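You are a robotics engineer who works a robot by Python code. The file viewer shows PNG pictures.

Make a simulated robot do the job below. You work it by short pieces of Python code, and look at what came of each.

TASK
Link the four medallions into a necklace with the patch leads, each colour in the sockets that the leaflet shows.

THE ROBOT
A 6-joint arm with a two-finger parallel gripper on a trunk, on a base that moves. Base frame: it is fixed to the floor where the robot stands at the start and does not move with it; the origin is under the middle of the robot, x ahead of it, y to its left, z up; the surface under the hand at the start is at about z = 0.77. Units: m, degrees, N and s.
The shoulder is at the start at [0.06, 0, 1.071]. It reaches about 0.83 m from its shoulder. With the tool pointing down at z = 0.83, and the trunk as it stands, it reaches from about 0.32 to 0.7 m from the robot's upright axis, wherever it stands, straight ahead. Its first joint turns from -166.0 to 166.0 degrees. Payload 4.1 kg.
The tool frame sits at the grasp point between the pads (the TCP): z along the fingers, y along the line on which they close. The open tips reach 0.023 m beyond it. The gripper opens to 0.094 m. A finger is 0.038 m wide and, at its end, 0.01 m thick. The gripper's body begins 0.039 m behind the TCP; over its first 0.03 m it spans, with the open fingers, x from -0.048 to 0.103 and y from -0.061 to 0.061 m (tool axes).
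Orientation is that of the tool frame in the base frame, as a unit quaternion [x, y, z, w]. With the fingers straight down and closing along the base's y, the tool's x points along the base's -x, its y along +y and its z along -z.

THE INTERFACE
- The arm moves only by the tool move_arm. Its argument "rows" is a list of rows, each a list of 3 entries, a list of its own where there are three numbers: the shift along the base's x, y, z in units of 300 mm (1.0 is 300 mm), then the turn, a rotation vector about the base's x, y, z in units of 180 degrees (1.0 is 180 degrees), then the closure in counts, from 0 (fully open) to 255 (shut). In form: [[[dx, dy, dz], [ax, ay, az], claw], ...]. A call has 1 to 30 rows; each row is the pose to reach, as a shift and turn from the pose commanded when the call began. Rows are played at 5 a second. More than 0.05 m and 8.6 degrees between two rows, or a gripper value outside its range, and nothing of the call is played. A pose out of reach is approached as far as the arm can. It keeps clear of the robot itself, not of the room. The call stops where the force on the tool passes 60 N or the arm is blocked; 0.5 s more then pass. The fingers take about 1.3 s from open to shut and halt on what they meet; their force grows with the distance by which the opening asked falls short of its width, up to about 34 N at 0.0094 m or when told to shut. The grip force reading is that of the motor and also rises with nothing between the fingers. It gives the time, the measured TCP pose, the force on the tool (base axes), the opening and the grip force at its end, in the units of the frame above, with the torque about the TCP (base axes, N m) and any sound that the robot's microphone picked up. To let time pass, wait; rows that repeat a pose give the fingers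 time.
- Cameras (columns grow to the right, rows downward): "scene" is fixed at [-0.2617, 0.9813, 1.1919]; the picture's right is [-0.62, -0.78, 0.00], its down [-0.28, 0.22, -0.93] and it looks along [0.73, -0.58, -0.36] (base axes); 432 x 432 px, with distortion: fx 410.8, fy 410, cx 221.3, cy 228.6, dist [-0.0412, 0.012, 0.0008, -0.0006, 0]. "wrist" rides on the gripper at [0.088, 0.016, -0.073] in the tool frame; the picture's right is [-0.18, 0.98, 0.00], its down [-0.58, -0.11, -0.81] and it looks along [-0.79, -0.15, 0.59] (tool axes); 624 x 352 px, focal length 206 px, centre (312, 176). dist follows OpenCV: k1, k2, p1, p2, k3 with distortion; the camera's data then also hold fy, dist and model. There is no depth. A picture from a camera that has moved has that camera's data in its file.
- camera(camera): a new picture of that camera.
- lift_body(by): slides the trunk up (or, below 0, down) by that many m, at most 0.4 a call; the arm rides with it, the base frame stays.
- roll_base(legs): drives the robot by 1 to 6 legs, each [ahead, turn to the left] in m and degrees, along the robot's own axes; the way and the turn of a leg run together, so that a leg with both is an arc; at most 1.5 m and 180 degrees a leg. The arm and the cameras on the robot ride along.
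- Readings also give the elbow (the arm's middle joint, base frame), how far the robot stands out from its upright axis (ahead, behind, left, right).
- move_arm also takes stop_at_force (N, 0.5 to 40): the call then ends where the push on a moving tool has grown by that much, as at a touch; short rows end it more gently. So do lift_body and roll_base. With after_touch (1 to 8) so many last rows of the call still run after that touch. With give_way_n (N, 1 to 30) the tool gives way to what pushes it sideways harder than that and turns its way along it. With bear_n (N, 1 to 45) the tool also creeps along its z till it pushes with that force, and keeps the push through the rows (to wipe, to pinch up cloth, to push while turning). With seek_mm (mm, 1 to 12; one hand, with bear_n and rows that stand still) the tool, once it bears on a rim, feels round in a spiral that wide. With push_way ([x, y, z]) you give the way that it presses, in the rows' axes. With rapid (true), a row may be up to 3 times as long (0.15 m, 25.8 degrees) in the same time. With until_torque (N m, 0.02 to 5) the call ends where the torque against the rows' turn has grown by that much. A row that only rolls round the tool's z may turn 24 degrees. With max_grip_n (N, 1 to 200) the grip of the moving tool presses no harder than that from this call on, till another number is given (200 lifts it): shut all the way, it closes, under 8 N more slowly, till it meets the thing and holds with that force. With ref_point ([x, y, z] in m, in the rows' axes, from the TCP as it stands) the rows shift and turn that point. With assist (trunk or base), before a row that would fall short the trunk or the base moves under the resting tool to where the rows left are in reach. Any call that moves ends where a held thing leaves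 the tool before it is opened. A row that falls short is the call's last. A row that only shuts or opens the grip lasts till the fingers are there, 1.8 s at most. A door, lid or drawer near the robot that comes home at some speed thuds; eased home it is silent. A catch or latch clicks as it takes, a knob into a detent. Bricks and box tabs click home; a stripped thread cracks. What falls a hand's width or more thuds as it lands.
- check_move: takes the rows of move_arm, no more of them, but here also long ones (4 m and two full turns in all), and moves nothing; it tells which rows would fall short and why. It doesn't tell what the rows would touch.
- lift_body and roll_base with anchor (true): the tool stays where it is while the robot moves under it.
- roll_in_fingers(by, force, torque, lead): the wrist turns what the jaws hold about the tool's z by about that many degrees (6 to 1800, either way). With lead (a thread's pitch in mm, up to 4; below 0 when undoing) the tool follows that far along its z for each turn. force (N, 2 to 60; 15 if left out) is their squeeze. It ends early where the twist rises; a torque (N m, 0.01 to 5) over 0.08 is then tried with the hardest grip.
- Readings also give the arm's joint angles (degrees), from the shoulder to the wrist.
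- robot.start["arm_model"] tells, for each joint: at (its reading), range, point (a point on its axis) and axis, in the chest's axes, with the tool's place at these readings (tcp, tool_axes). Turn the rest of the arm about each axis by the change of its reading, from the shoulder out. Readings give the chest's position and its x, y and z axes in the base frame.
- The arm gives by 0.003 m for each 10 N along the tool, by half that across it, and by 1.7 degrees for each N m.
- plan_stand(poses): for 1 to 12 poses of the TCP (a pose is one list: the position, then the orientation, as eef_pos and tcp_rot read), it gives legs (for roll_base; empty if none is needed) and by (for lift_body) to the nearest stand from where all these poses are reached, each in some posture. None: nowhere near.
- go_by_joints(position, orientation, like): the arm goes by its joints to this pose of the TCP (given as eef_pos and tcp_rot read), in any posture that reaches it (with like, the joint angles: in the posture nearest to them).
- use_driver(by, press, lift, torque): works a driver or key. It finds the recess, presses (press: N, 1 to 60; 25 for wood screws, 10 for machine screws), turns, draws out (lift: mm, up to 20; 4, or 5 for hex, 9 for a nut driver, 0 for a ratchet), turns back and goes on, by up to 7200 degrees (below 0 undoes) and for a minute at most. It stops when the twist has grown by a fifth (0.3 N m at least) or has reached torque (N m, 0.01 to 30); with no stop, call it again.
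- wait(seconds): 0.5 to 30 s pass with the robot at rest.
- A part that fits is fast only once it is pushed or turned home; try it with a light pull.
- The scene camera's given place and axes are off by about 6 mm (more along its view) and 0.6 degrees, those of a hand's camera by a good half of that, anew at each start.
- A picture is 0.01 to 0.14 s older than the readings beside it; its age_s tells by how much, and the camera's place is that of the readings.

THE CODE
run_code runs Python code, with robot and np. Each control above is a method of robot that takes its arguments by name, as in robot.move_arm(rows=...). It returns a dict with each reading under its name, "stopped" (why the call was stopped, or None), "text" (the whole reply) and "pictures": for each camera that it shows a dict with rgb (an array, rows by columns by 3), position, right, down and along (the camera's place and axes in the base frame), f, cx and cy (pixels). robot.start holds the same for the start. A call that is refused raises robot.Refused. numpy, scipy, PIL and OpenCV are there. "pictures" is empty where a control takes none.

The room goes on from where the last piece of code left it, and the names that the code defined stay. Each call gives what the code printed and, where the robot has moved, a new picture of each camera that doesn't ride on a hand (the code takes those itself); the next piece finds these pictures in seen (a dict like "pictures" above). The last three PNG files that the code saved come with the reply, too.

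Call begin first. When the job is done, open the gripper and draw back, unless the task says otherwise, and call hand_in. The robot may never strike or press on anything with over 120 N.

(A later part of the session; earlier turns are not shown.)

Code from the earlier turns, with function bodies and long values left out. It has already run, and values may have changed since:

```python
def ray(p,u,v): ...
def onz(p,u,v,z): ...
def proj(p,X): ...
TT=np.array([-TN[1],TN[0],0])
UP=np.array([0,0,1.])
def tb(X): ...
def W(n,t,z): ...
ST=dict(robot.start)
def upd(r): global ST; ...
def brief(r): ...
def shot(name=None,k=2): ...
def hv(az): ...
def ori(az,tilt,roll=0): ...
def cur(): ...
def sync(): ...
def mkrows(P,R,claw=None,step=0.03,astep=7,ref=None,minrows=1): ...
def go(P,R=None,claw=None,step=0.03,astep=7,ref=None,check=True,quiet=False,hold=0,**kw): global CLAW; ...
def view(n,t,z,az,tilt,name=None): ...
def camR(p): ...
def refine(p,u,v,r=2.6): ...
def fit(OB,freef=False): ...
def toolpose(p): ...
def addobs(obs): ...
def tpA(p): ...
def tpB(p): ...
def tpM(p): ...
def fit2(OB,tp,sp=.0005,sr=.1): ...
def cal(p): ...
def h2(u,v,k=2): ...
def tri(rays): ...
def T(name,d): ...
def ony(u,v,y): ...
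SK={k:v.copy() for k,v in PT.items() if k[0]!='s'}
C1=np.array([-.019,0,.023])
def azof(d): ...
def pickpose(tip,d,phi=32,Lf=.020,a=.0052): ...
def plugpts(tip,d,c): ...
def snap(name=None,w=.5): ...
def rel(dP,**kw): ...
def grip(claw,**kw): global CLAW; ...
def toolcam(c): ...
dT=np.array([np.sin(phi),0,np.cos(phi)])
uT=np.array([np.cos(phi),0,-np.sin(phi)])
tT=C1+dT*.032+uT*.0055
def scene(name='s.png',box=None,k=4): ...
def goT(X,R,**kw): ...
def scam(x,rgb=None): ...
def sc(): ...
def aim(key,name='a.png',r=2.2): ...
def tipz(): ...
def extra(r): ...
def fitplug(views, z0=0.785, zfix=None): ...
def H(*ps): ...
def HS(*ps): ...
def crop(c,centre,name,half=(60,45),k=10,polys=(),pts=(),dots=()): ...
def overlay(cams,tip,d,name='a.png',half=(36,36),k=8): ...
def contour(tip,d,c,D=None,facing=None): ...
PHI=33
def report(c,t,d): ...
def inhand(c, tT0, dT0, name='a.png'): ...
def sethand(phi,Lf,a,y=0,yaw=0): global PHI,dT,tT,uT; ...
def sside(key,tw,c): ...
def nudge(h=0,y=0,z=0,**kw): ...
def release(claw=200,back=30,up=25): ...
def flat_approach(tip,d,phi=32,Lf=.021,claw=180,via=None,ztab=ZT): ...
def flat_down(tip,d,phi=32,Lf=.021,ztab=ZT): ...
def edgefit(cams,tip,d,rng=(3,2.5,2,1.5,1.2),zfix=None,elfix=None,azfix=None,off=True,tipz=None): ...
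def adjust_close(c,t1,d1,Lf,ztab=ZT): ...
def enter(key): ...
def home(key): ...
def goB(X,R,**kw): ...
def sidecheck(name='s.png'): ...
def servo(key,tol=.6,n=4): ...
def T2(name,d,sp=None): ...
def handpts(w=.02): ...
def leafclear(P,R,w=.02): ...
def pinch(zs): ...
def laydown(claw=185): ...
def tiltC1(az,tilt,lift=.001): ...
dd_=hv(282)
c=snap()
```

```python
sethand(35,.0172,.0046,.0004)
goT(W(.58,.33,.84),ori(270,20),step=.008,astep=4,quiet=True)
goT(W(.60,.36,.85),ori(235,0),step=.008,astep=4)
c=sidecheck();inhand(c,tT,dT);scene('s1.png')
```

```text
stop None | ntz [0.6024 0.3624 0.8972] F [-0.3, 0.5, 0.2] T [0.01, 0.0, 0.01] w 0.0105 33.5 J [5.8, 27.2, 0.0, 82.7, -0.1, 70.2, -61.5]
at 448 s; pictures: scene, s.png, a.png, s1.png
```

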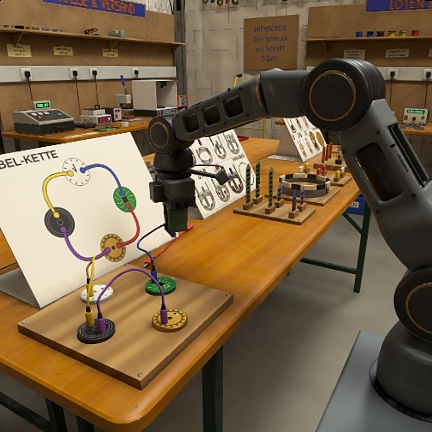

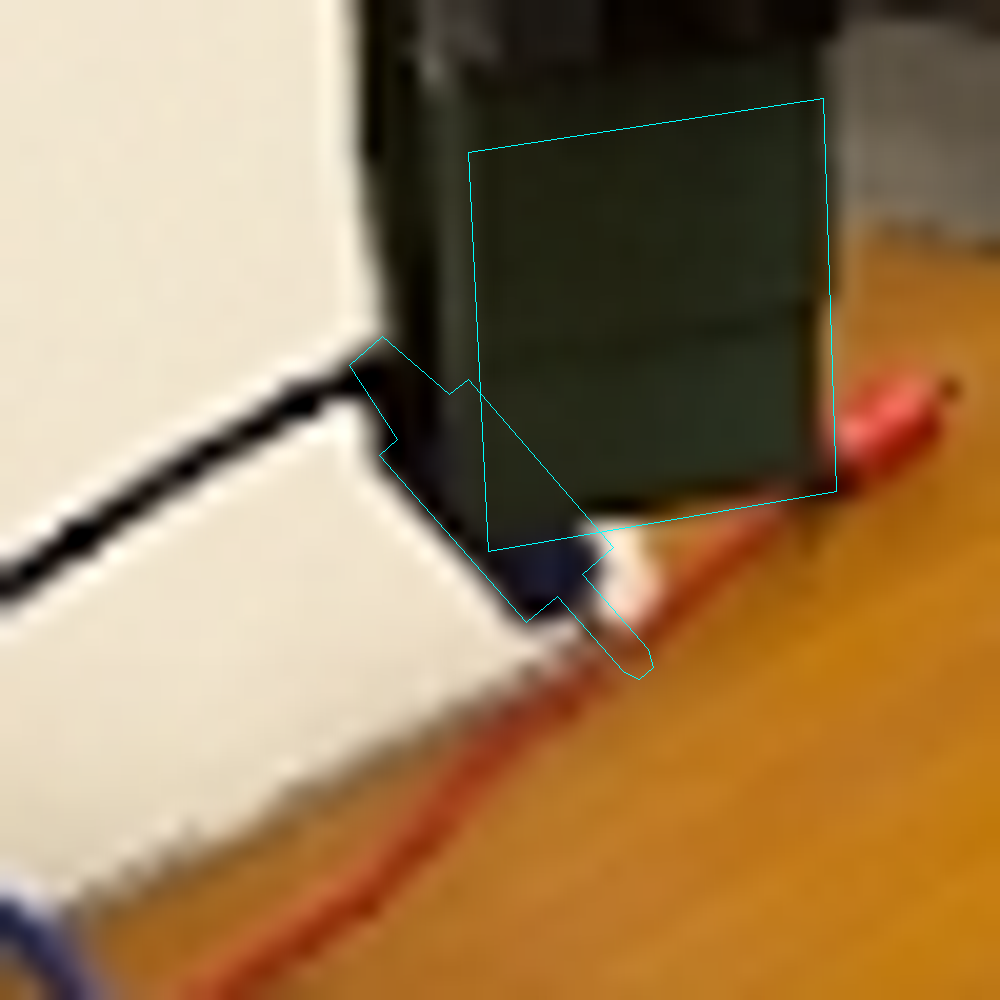

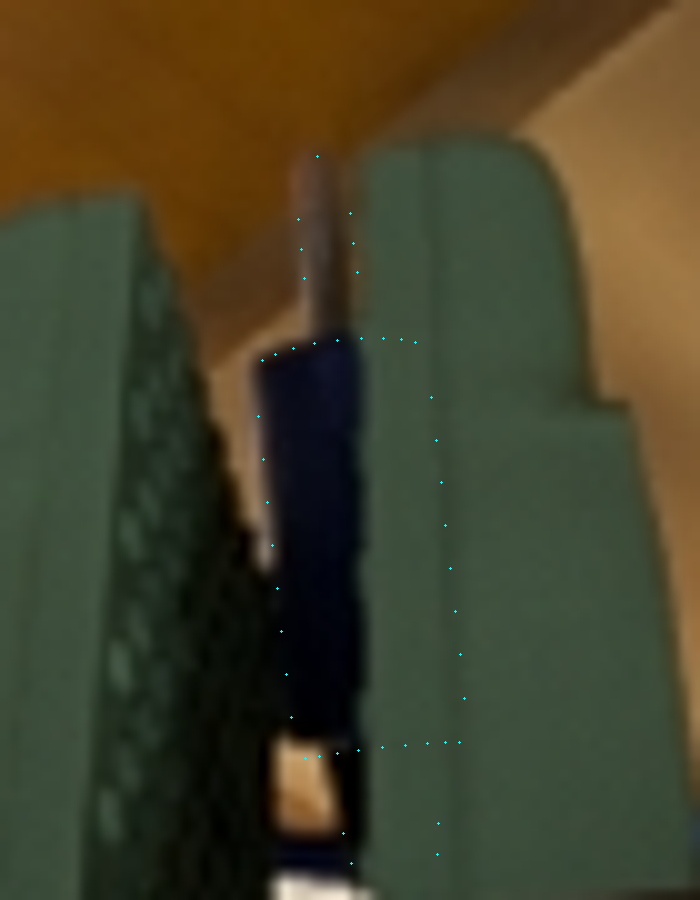

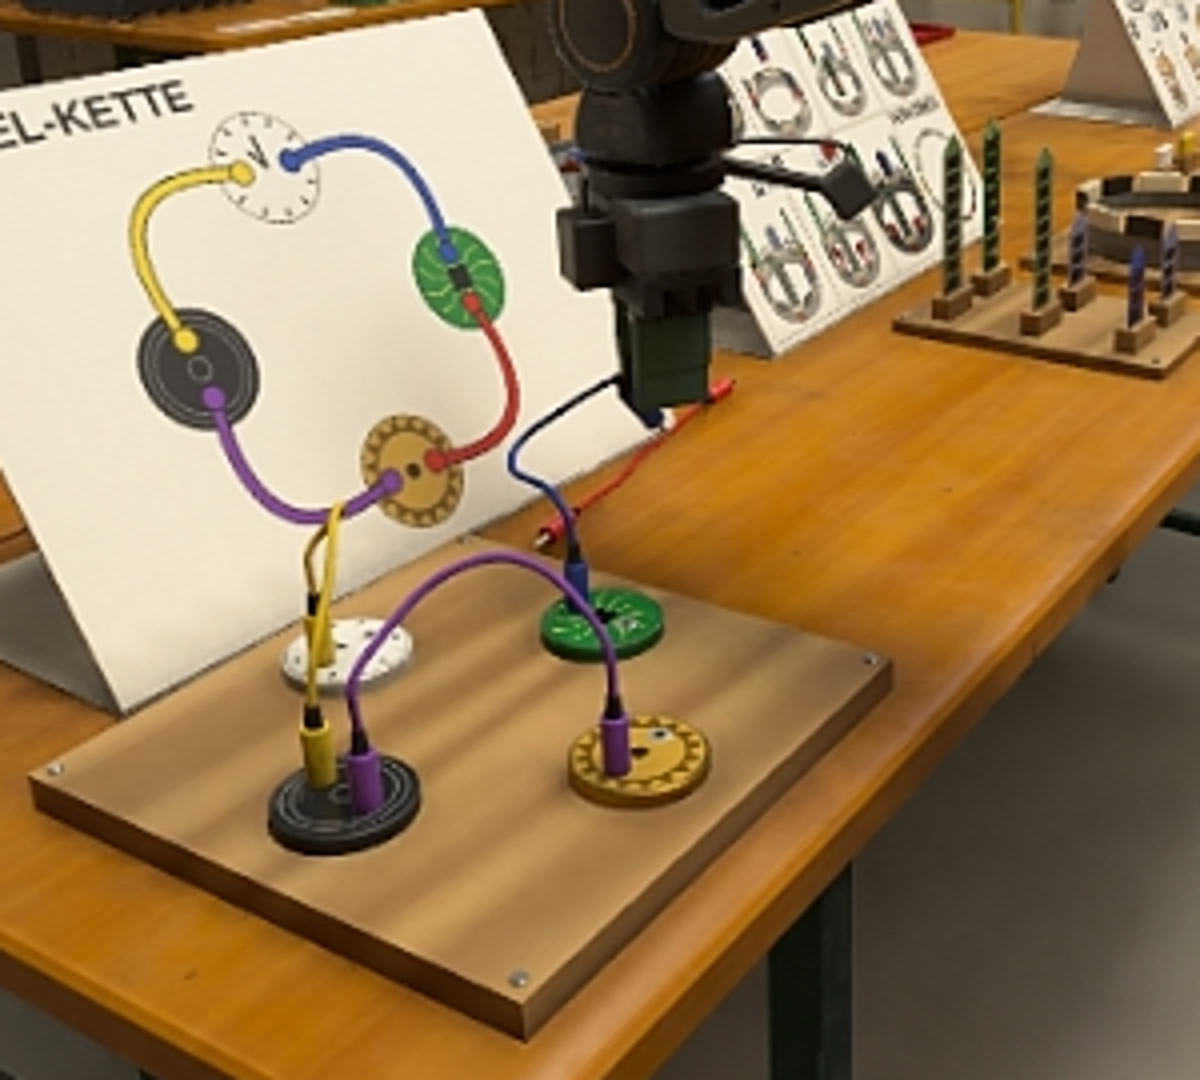

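```python
for az in(275,280):R=ori(az,-PHI);print(leafclear(SK['WR']-UP*.014-R@tT,R),leafclear(SK['WR']+UP*.08-R@tT,R))
goT(W(.65,.39,.885),ori(265,-15),step=.008,astep=4,quiet=True)
goT(W(.668,.45,.89),ori(275,-30),step=.008,astep=4)
scene('s1.png')
Rins=ori(277,-PHI)
goT(SK['WR']+UP*.07-TT*.008,Rins,step=.006,astep=4)
c=snap('w1.png');scene('s2.png')
```

```text
(np.float64(29.9), np.float64(60.7)) (np.float64(66.6), np.float64(97.4))
(np.float64(25.0), np.float64(50.7)) (np.float64(61.7), np.float64(87.4))
stop None | ntz [0.6704 0.4298 0.9311] F [0.1, -0.2, -0.7] T [0.0, 0.02, -0.02] w 0.0105 33.6 J [7.1, 43.9, 0.0, 53.7, 29.3, 89.3, -104.7]
stop None | ntz [0.6663 0.4933 0.9067] F [0.2, -0.2, -0.3] T [0.01, -0.02, 0.0] w 0.0105 34.0 J [2.1, 44.0, 0.0, 59.2, 34.6, 84.7, -105.2]
at 456 s; pictures: scene, s1.png, w1.png, s2.png
```

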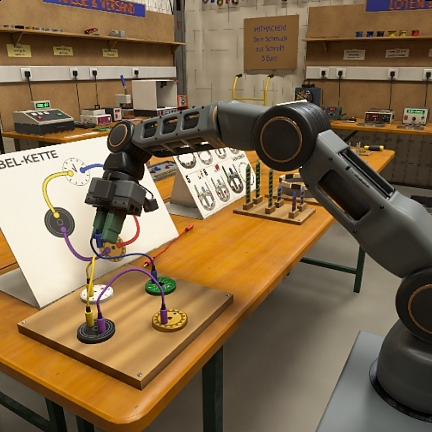

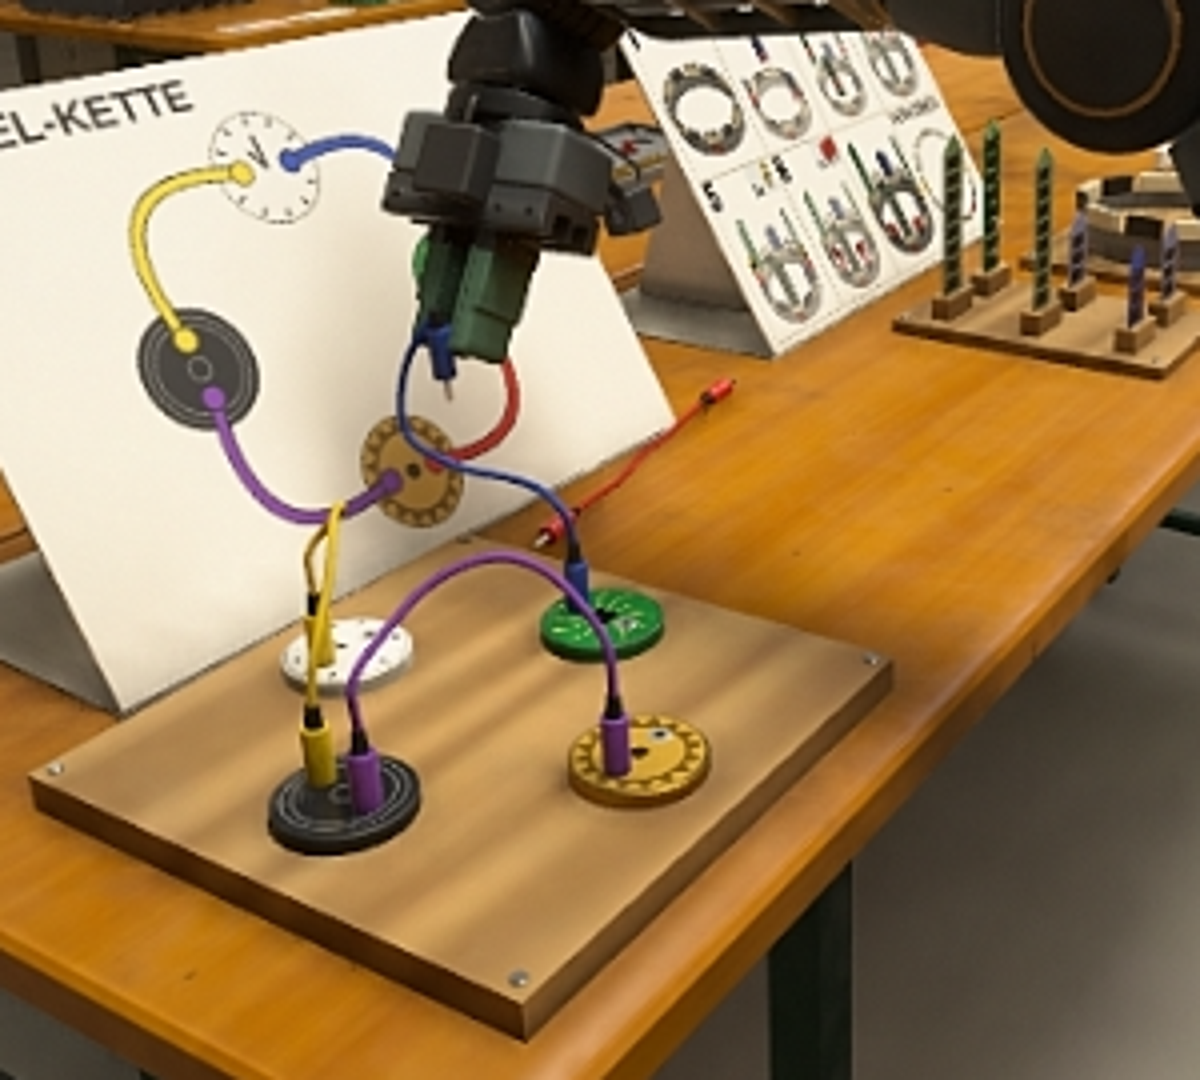

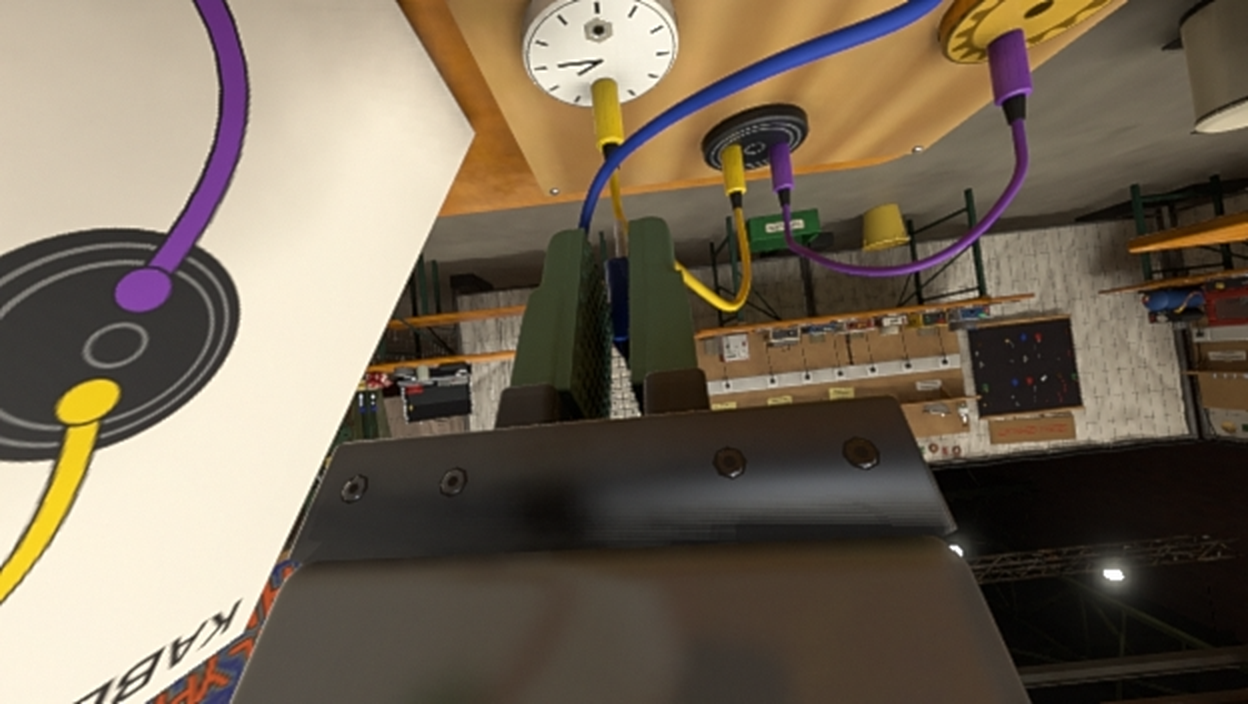

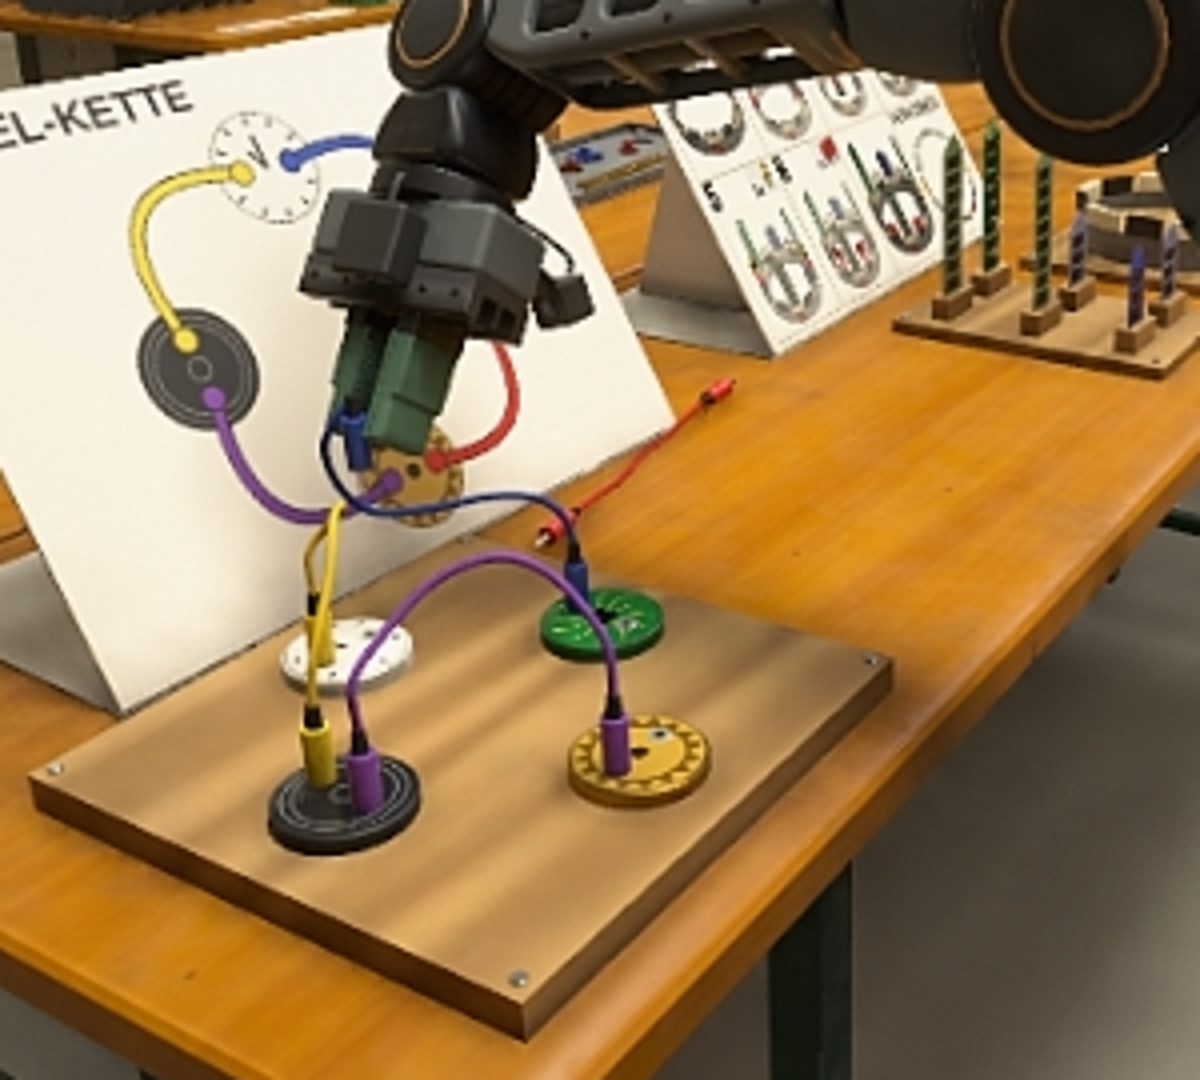

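```python
print(leafclear(W(.665,.37,.803)-Rins@tT,Rins))
goT(W(.665,.44,.88),Rins,step=.008,quiet=True)
goT(W(.655,.36,.85),Rins,step=.008,quiet=True)
goT(W(.665,.345,.803),Rins,step=.006)
scene('s1.png')
goT(W(.672,.43,.803),Rins,step=.006)
c=snap('w1.png');scene('s2.png')
```

```text
(np.float64(29.4), np.float64(58.2))
stop None | ntz [0.6699 0.3217 0.8423] F [0.6, 1.3, -0.3] T [0.01, -0.03, 0.02] w 0.0105 34.2 J [18.3, 55.2, 0.0, 50.0, 31.1, 91.5, -119.6]
stop None | ntz [0.6773 0.4079 0.8436] F [0.5, -0.2, -0.8] T [0.03, -0.01, 0.0] w 0.0105 33.8 J [10.2, 51.4, 0.0, 57.0, 33.3, 84.8, -114.6]
at 468 s; pictures: scene, s1.png, w1.png, s2.png
```

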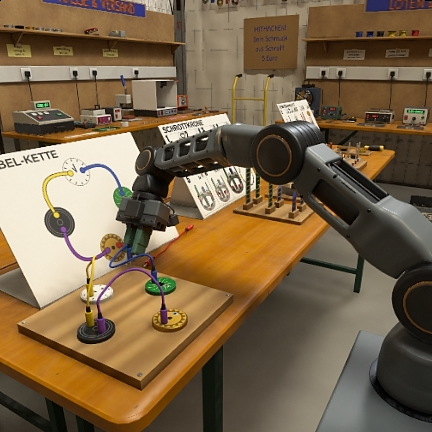

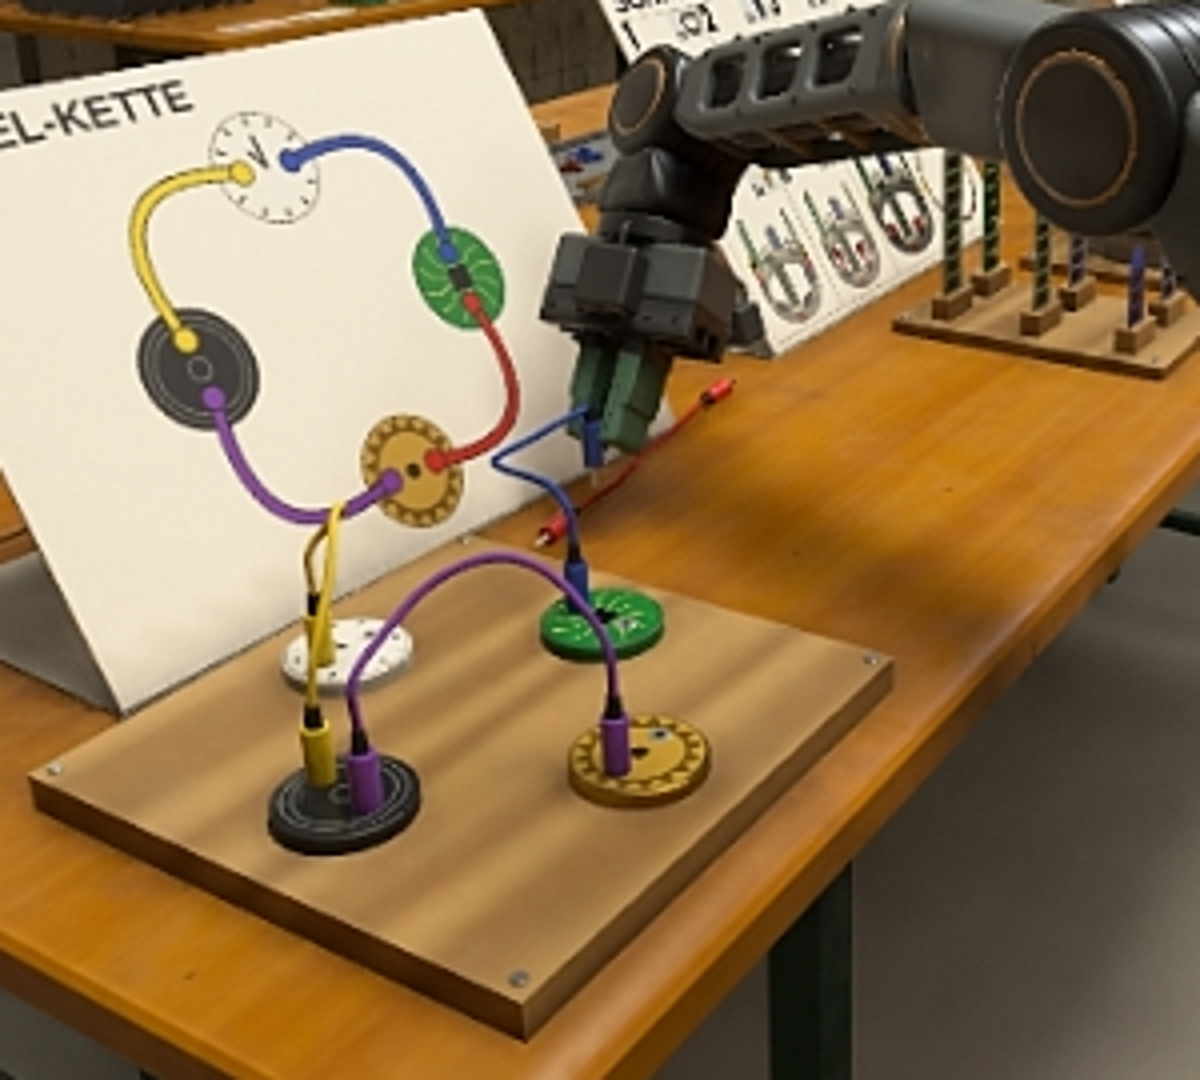

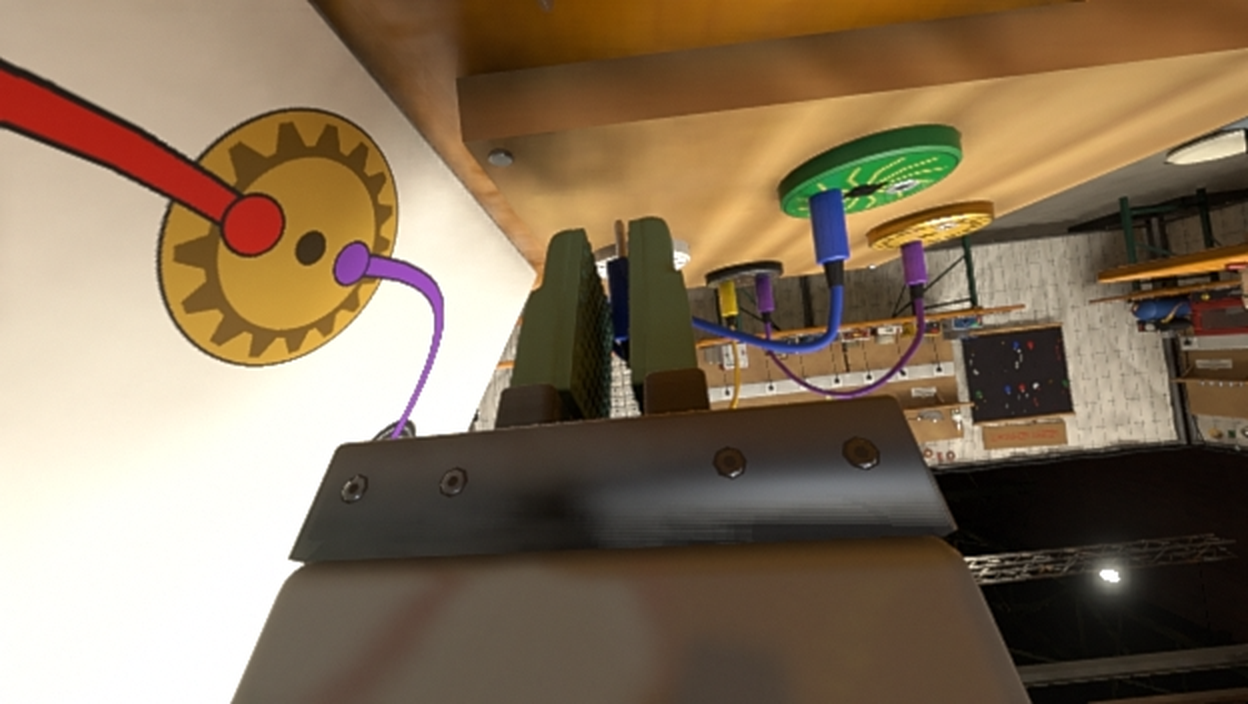

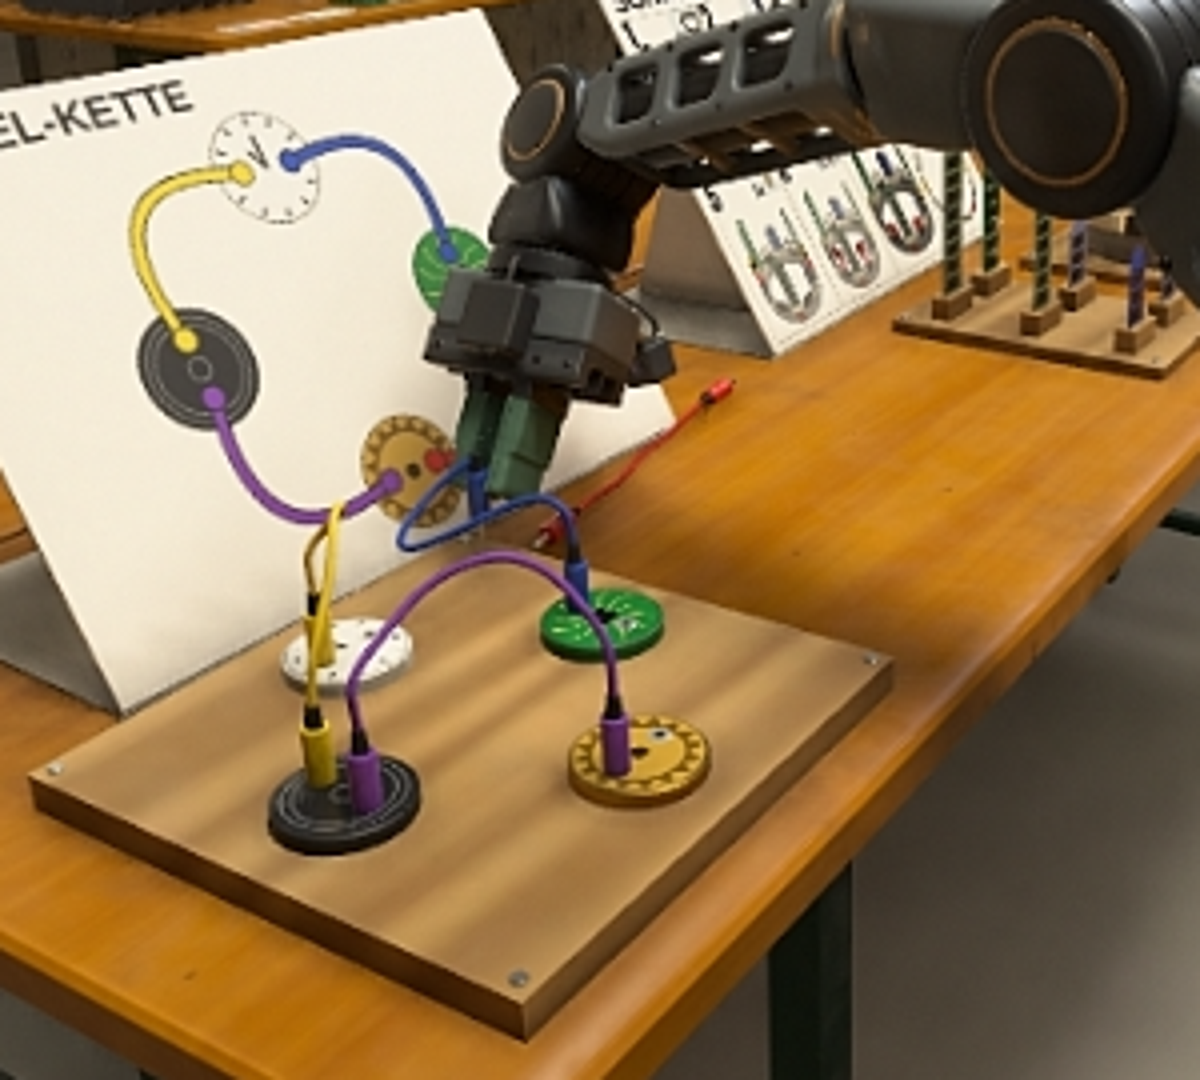

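```python
import inspect
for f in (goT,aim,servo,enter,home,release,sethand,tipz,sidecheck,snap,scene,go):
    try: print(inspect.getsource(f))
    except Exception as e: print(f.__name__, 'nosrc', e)
c=snap('w')
print(brief(ST) if callable(brief) else '')
```

```text
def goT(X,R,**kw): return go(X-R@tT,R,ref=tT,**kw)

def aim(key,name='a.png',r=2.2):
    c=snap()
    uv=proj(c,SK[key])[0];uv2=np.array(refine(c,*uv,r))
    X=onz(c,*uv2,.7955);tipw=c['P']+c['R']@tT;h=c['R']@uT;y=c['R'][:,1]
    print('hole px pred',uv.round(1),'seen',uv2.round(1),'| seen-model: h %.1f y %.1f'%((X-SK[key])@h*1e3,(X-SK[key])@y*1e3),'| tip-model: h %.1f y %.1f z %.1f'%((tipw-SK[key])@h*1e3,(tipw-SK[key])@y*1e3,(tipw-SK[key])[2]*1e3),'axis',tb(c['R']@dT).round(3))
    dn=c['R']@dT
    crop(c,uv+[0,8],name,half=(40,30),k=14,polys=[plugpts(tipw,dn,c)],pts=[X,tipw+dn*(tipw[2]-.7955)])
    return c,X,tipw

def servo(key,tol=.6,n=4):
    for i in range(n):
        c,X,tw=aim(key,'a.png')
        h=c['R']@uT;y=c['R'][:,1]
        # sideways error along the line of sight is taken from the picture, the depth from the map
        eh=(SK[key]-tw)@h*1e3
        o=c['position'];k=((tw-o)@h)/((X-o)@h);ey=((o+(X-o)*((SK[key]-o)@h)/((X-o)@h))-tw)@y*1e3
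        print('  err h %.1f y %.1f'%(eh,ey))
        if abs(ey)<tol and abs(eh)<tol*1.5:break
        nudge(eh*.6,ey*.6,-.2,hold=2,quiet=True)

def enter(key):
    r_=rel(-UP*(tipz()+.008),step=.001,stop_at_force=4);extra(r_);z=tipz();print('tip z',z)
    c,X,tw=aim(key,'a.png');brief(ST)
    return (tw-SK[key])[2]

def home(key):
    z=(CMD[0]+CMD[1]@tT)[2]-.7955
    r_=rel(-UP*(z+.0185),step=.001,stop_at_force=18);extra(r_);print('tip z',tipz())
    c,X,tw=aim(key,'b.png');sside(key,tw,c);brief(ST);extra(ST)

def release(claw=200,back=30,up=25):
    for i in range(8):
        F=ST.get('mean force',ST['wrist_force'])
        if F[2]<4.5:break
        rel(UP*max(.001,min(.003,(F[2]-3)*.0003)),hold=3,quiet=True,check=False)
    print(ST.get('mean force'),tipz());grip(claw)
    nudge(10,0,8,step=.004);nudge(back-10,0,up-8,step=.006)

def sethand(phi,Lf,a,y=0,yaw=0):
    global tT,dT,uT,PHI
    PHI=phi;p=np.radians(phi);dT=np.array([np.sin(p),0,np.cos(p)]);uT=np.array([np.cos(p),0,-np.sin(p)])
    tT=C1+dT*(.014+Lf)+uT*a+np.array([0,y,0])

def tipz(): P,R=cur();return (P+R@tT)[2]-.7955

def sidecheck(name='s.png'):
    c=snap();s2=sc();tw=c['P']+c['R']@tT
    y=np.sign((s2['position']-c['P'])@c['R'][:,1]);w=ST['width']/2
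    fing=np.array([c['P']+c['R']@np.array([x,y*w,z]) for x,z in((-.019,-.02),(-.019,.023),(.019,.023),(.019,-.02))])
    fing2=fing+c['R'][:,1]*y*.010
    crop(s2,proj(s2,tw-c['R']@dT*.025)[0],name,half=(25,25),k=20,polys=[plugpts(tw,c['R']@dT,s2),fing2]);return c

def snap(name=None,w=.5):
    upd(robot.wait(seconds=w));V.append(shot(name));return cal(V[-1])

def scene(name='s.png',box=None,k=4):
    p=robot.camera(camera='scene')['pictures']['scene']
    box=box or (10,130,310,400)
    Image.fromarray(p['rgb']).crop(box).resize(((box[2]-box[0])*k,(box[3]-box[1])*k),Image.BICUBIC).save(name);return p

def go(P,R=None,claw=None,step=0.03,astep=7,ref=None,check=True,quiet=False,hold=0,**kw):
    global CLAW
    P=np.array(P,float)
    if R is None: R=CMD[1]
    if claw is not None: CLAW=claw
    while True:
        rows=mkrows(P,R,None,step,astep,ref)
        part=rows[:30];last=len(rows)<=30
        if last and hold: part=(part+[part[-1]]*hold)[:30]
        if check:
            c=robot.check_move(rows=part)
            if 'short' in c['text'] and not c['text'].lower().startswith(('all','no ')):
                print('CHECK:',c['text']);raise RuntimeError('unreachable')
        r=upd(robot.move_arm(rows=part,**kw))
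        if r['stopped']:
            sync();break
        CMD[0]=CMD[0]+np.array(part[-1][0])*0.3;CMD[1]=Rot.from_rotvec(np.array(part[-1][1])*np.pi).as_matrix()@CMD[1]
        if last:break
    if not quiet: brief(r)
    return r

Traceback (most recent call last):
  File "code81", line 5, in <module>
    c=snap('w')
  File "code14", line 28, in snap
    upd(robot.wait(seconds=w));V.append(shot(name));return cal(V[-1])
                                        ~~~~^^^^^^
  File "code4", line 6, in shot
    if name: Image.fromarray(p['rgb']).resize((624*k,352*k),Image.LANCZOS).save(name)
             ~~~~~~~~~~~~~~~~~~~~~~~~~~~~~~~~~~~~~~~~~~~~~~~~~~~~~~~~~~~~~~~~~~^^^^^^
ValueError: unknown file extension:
at 468 s; pictures: scene
```

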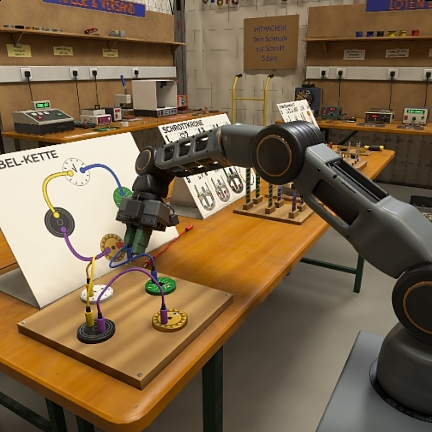

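```python
c=snap('w.png');scene('s.png',(50,190,220,360),6)
brief(ST);print(tb(c['P']+c['R']@tT), azof(c['R']@uT) )
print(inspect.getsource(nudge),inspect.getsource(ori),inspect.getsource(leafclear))
```

```text
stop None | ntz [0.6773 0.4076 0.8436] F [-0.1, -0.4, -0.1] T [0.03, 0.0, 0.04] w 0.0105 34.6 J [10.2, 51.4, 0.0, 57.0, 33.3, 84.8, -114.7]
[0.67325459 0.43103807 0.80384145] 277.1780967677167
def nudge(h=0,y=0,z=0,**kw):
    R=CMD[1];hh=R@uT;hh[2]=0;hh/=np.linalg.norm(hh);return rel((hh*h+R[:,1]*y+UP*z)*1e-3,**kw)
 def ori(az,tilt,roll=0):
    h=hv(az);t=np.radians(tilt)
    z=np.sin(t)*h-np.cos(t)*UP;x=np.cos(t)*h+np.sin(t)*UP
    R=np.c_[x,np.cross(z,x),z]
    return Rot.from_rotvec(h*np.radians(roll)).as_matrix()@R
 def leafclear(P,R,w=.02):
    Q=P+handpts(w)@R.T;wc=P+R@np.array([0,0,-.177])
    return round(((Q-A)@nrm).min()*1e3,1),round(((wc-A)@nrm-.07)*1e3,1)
at 469 s; pictures: scene, w.png, s.png
```

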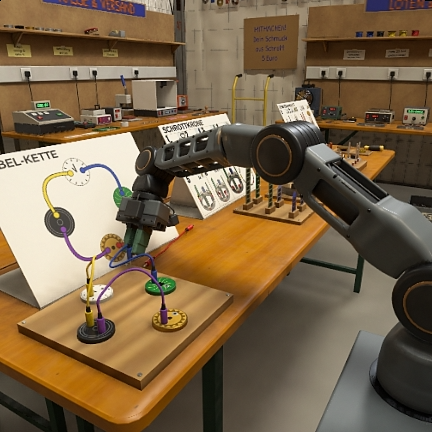

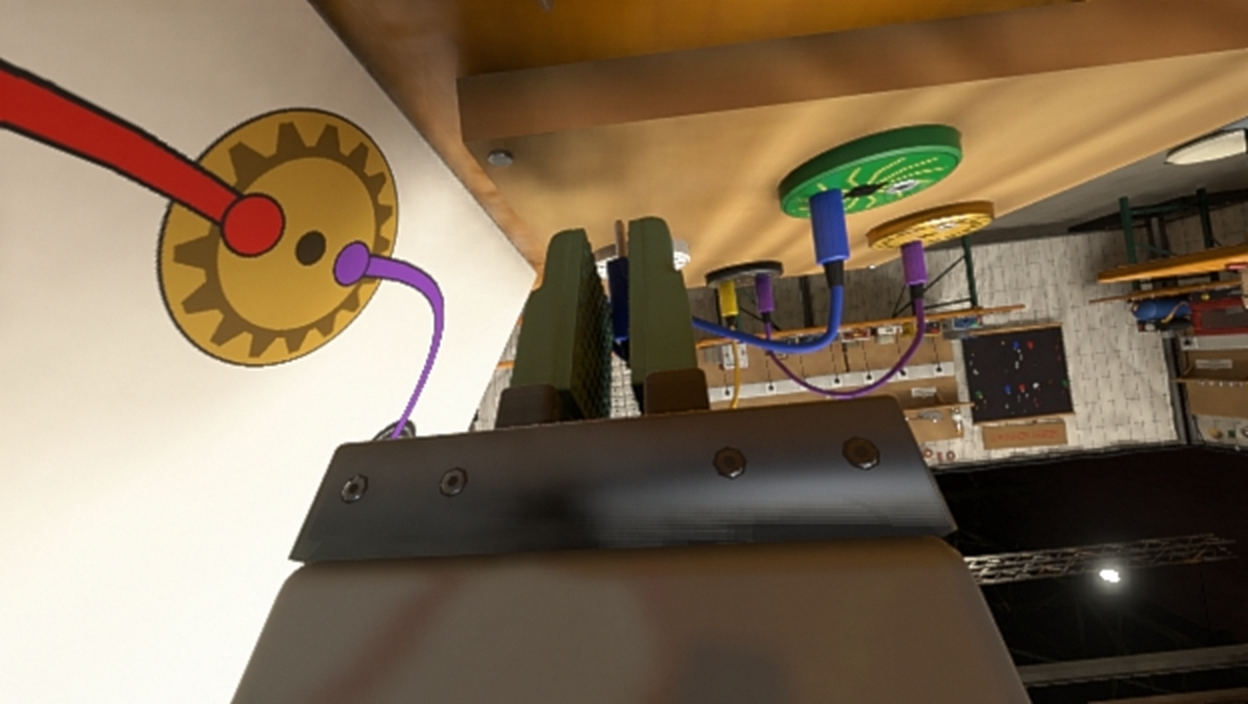

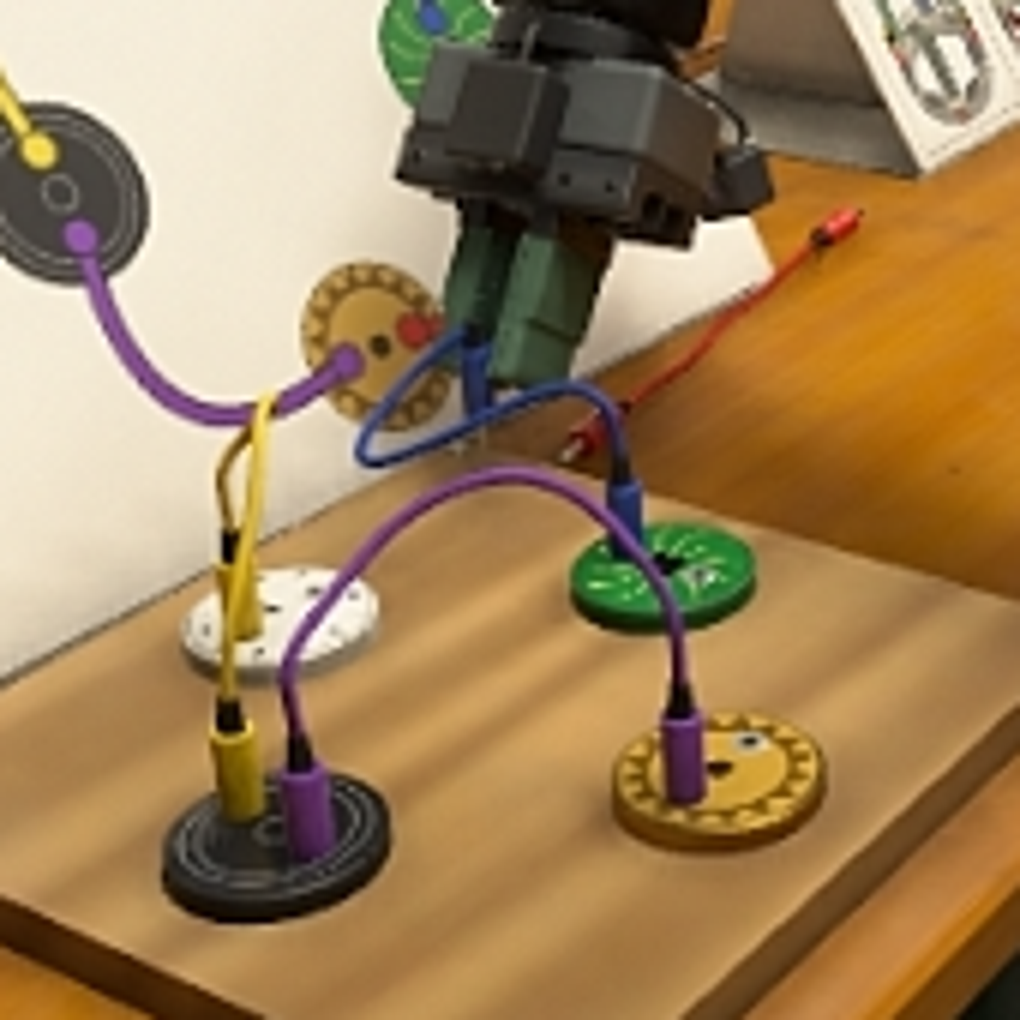

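```python
goT(W(0.669,0.466,0.803),Rins,step=.01)
c=snap('w.png');scene('s.png',(50,190,220,360),6)
```

```text
stop None | ntz [0.6732 0.4423 0.8423] F [0.0, 0.1, 0.6] T [0.01, 0.0, -0.01] w 0.0105 33.7 J [6.8, 49.3, 0.0, 61.1, 34.2, 81.3, -113.1]
at 470 s; pictures: scene, w.png, s.png
```

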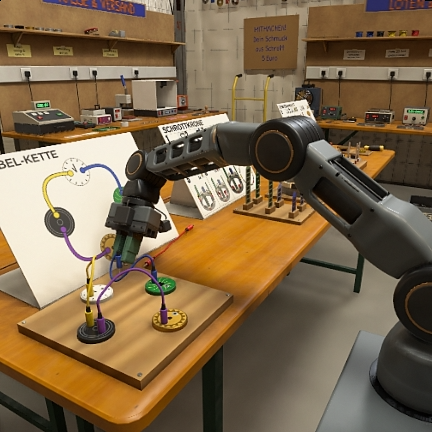

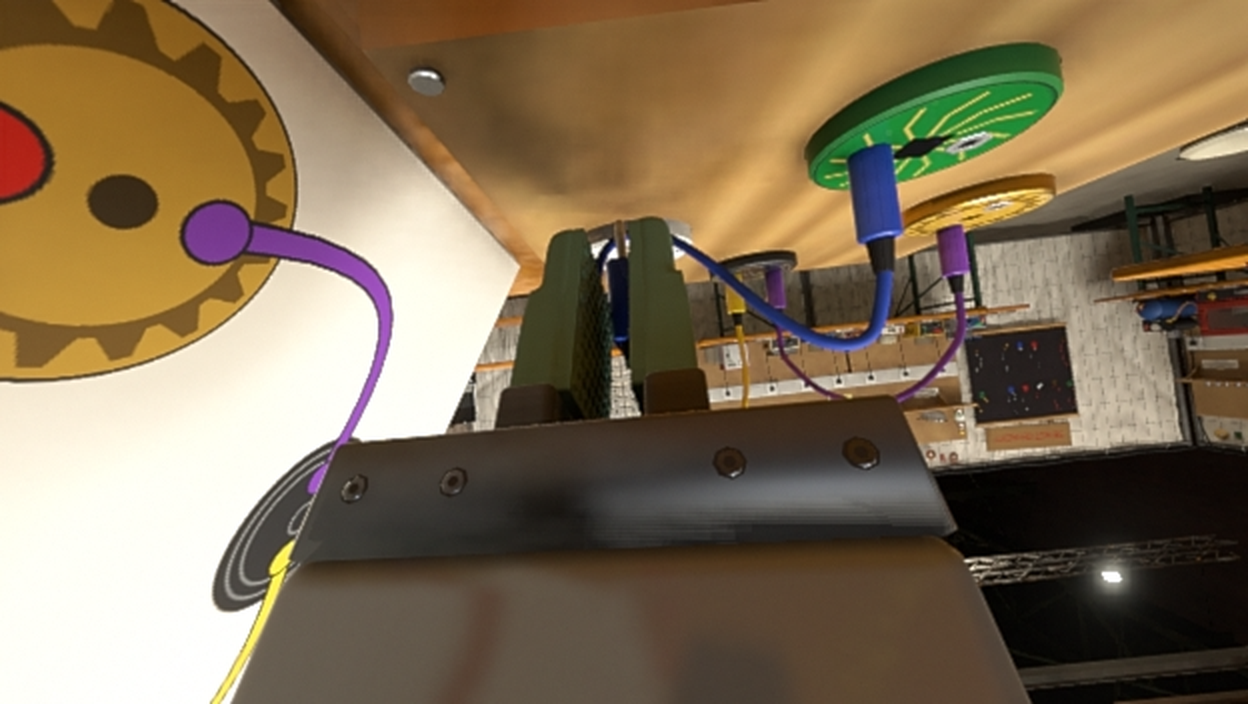

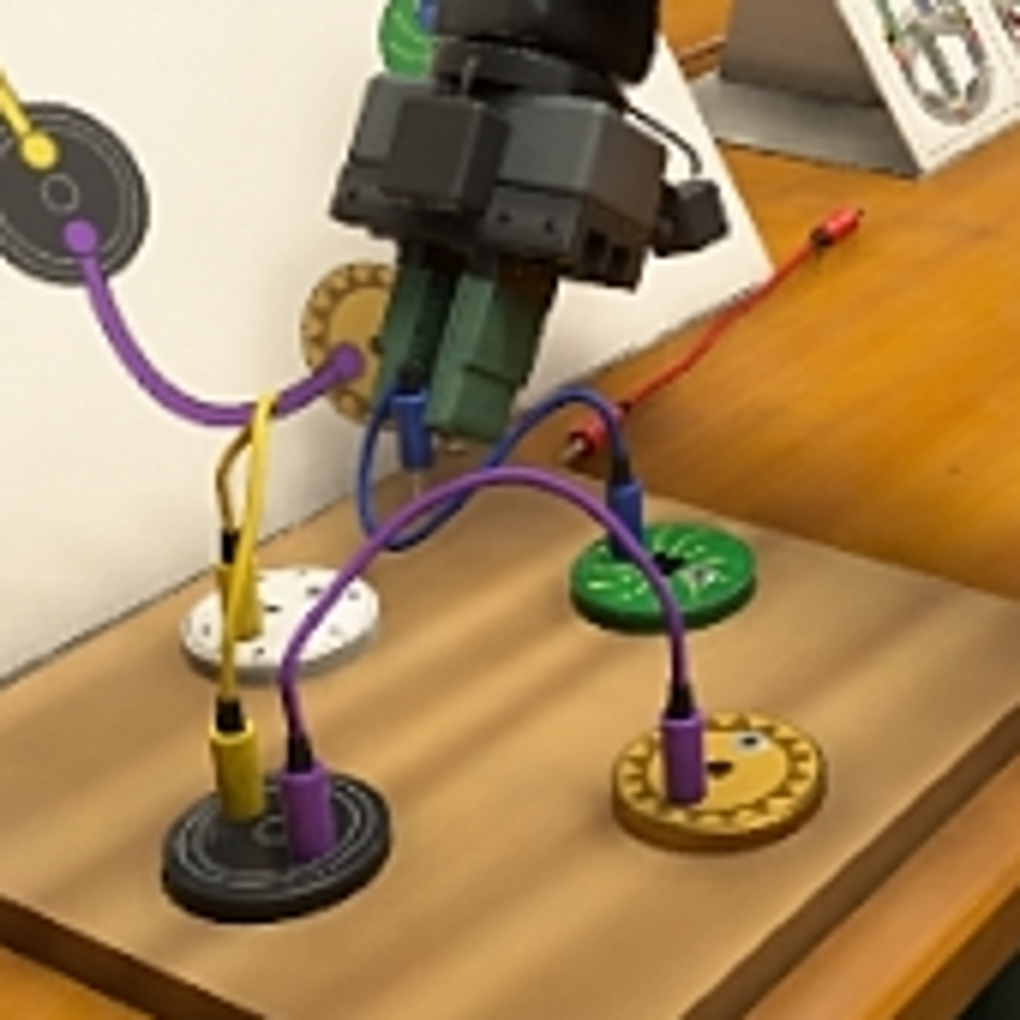

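```python
goT(W(0.668,0.491,0.803),Rins,step=.008)
c=snap('w.png');scene('s.png',(70,230,180,330),9)
```

```text
stop None | ntz [0.6717 0.4686 0.8426] F [0.1, 0.1, 0.5] T [0.01, 0.03, -0.05] w 0.0105 33.9 J [4.5, 48.1, 0.0, 62.9, 34.8, 79.6, -111.6]
at 472 s; pictures: scene, w.png, s.png
```

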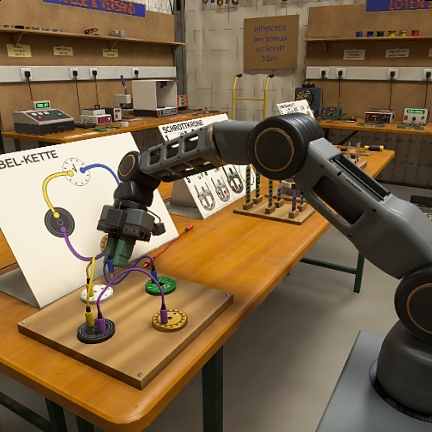

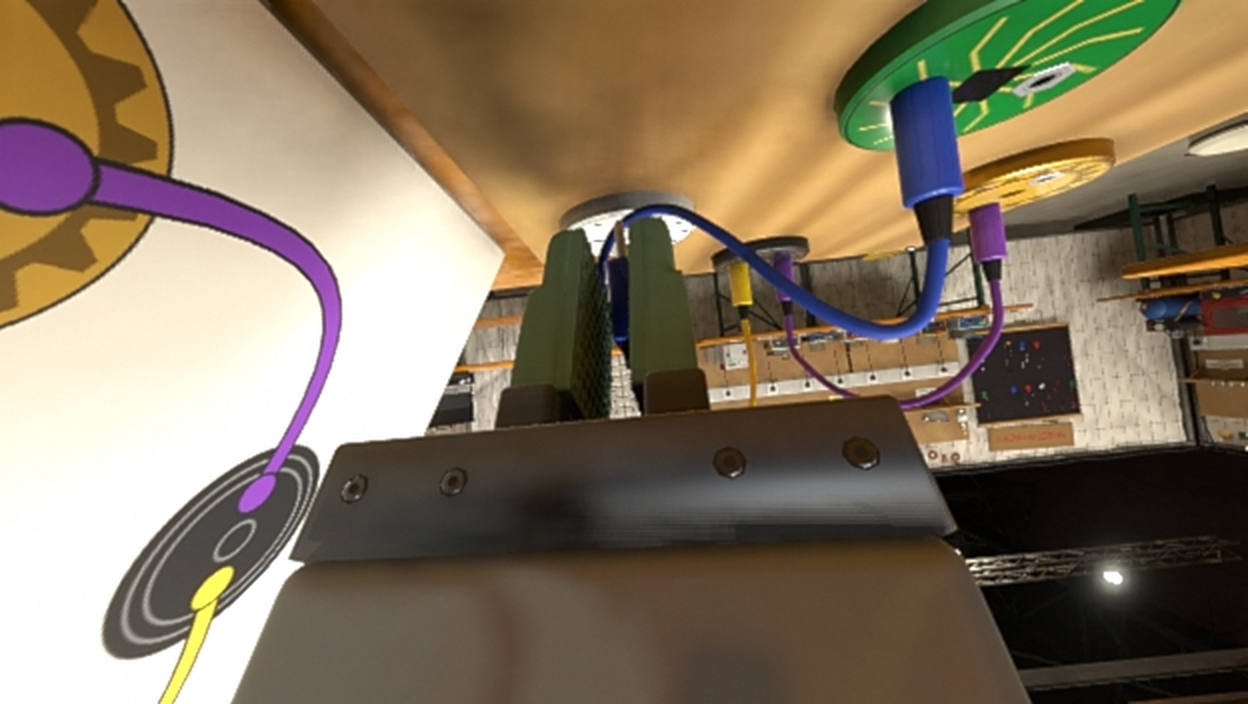

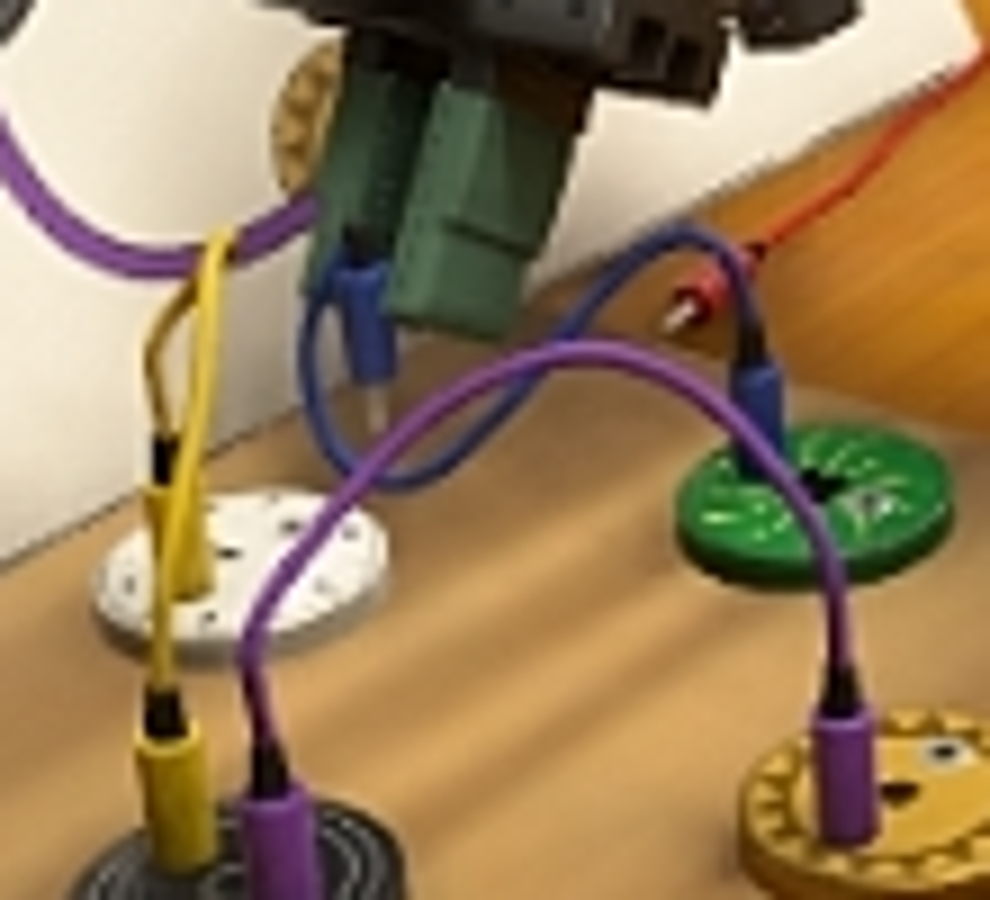

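```python
goT(W(0.670,0.509,0.805),Rins,step=.006)
c=snap('w.png');scene('s.png',(70,230,180,330),9)
crop(c,[312,125],'a.png',half=(70,45),k=8)
```

```text
stop None | ntz [0.6747 0.4849 0.8469] F [0.2, -0.1, -0.1] T [-0.01, -0.01, 0.04] w 0.0105 33.9 J [2.9, 48.4, 0.0, 61.8, 35.0, 79.3, -109.9]
at 474 s; pictures: scene, w.png, s.png, a.png
```

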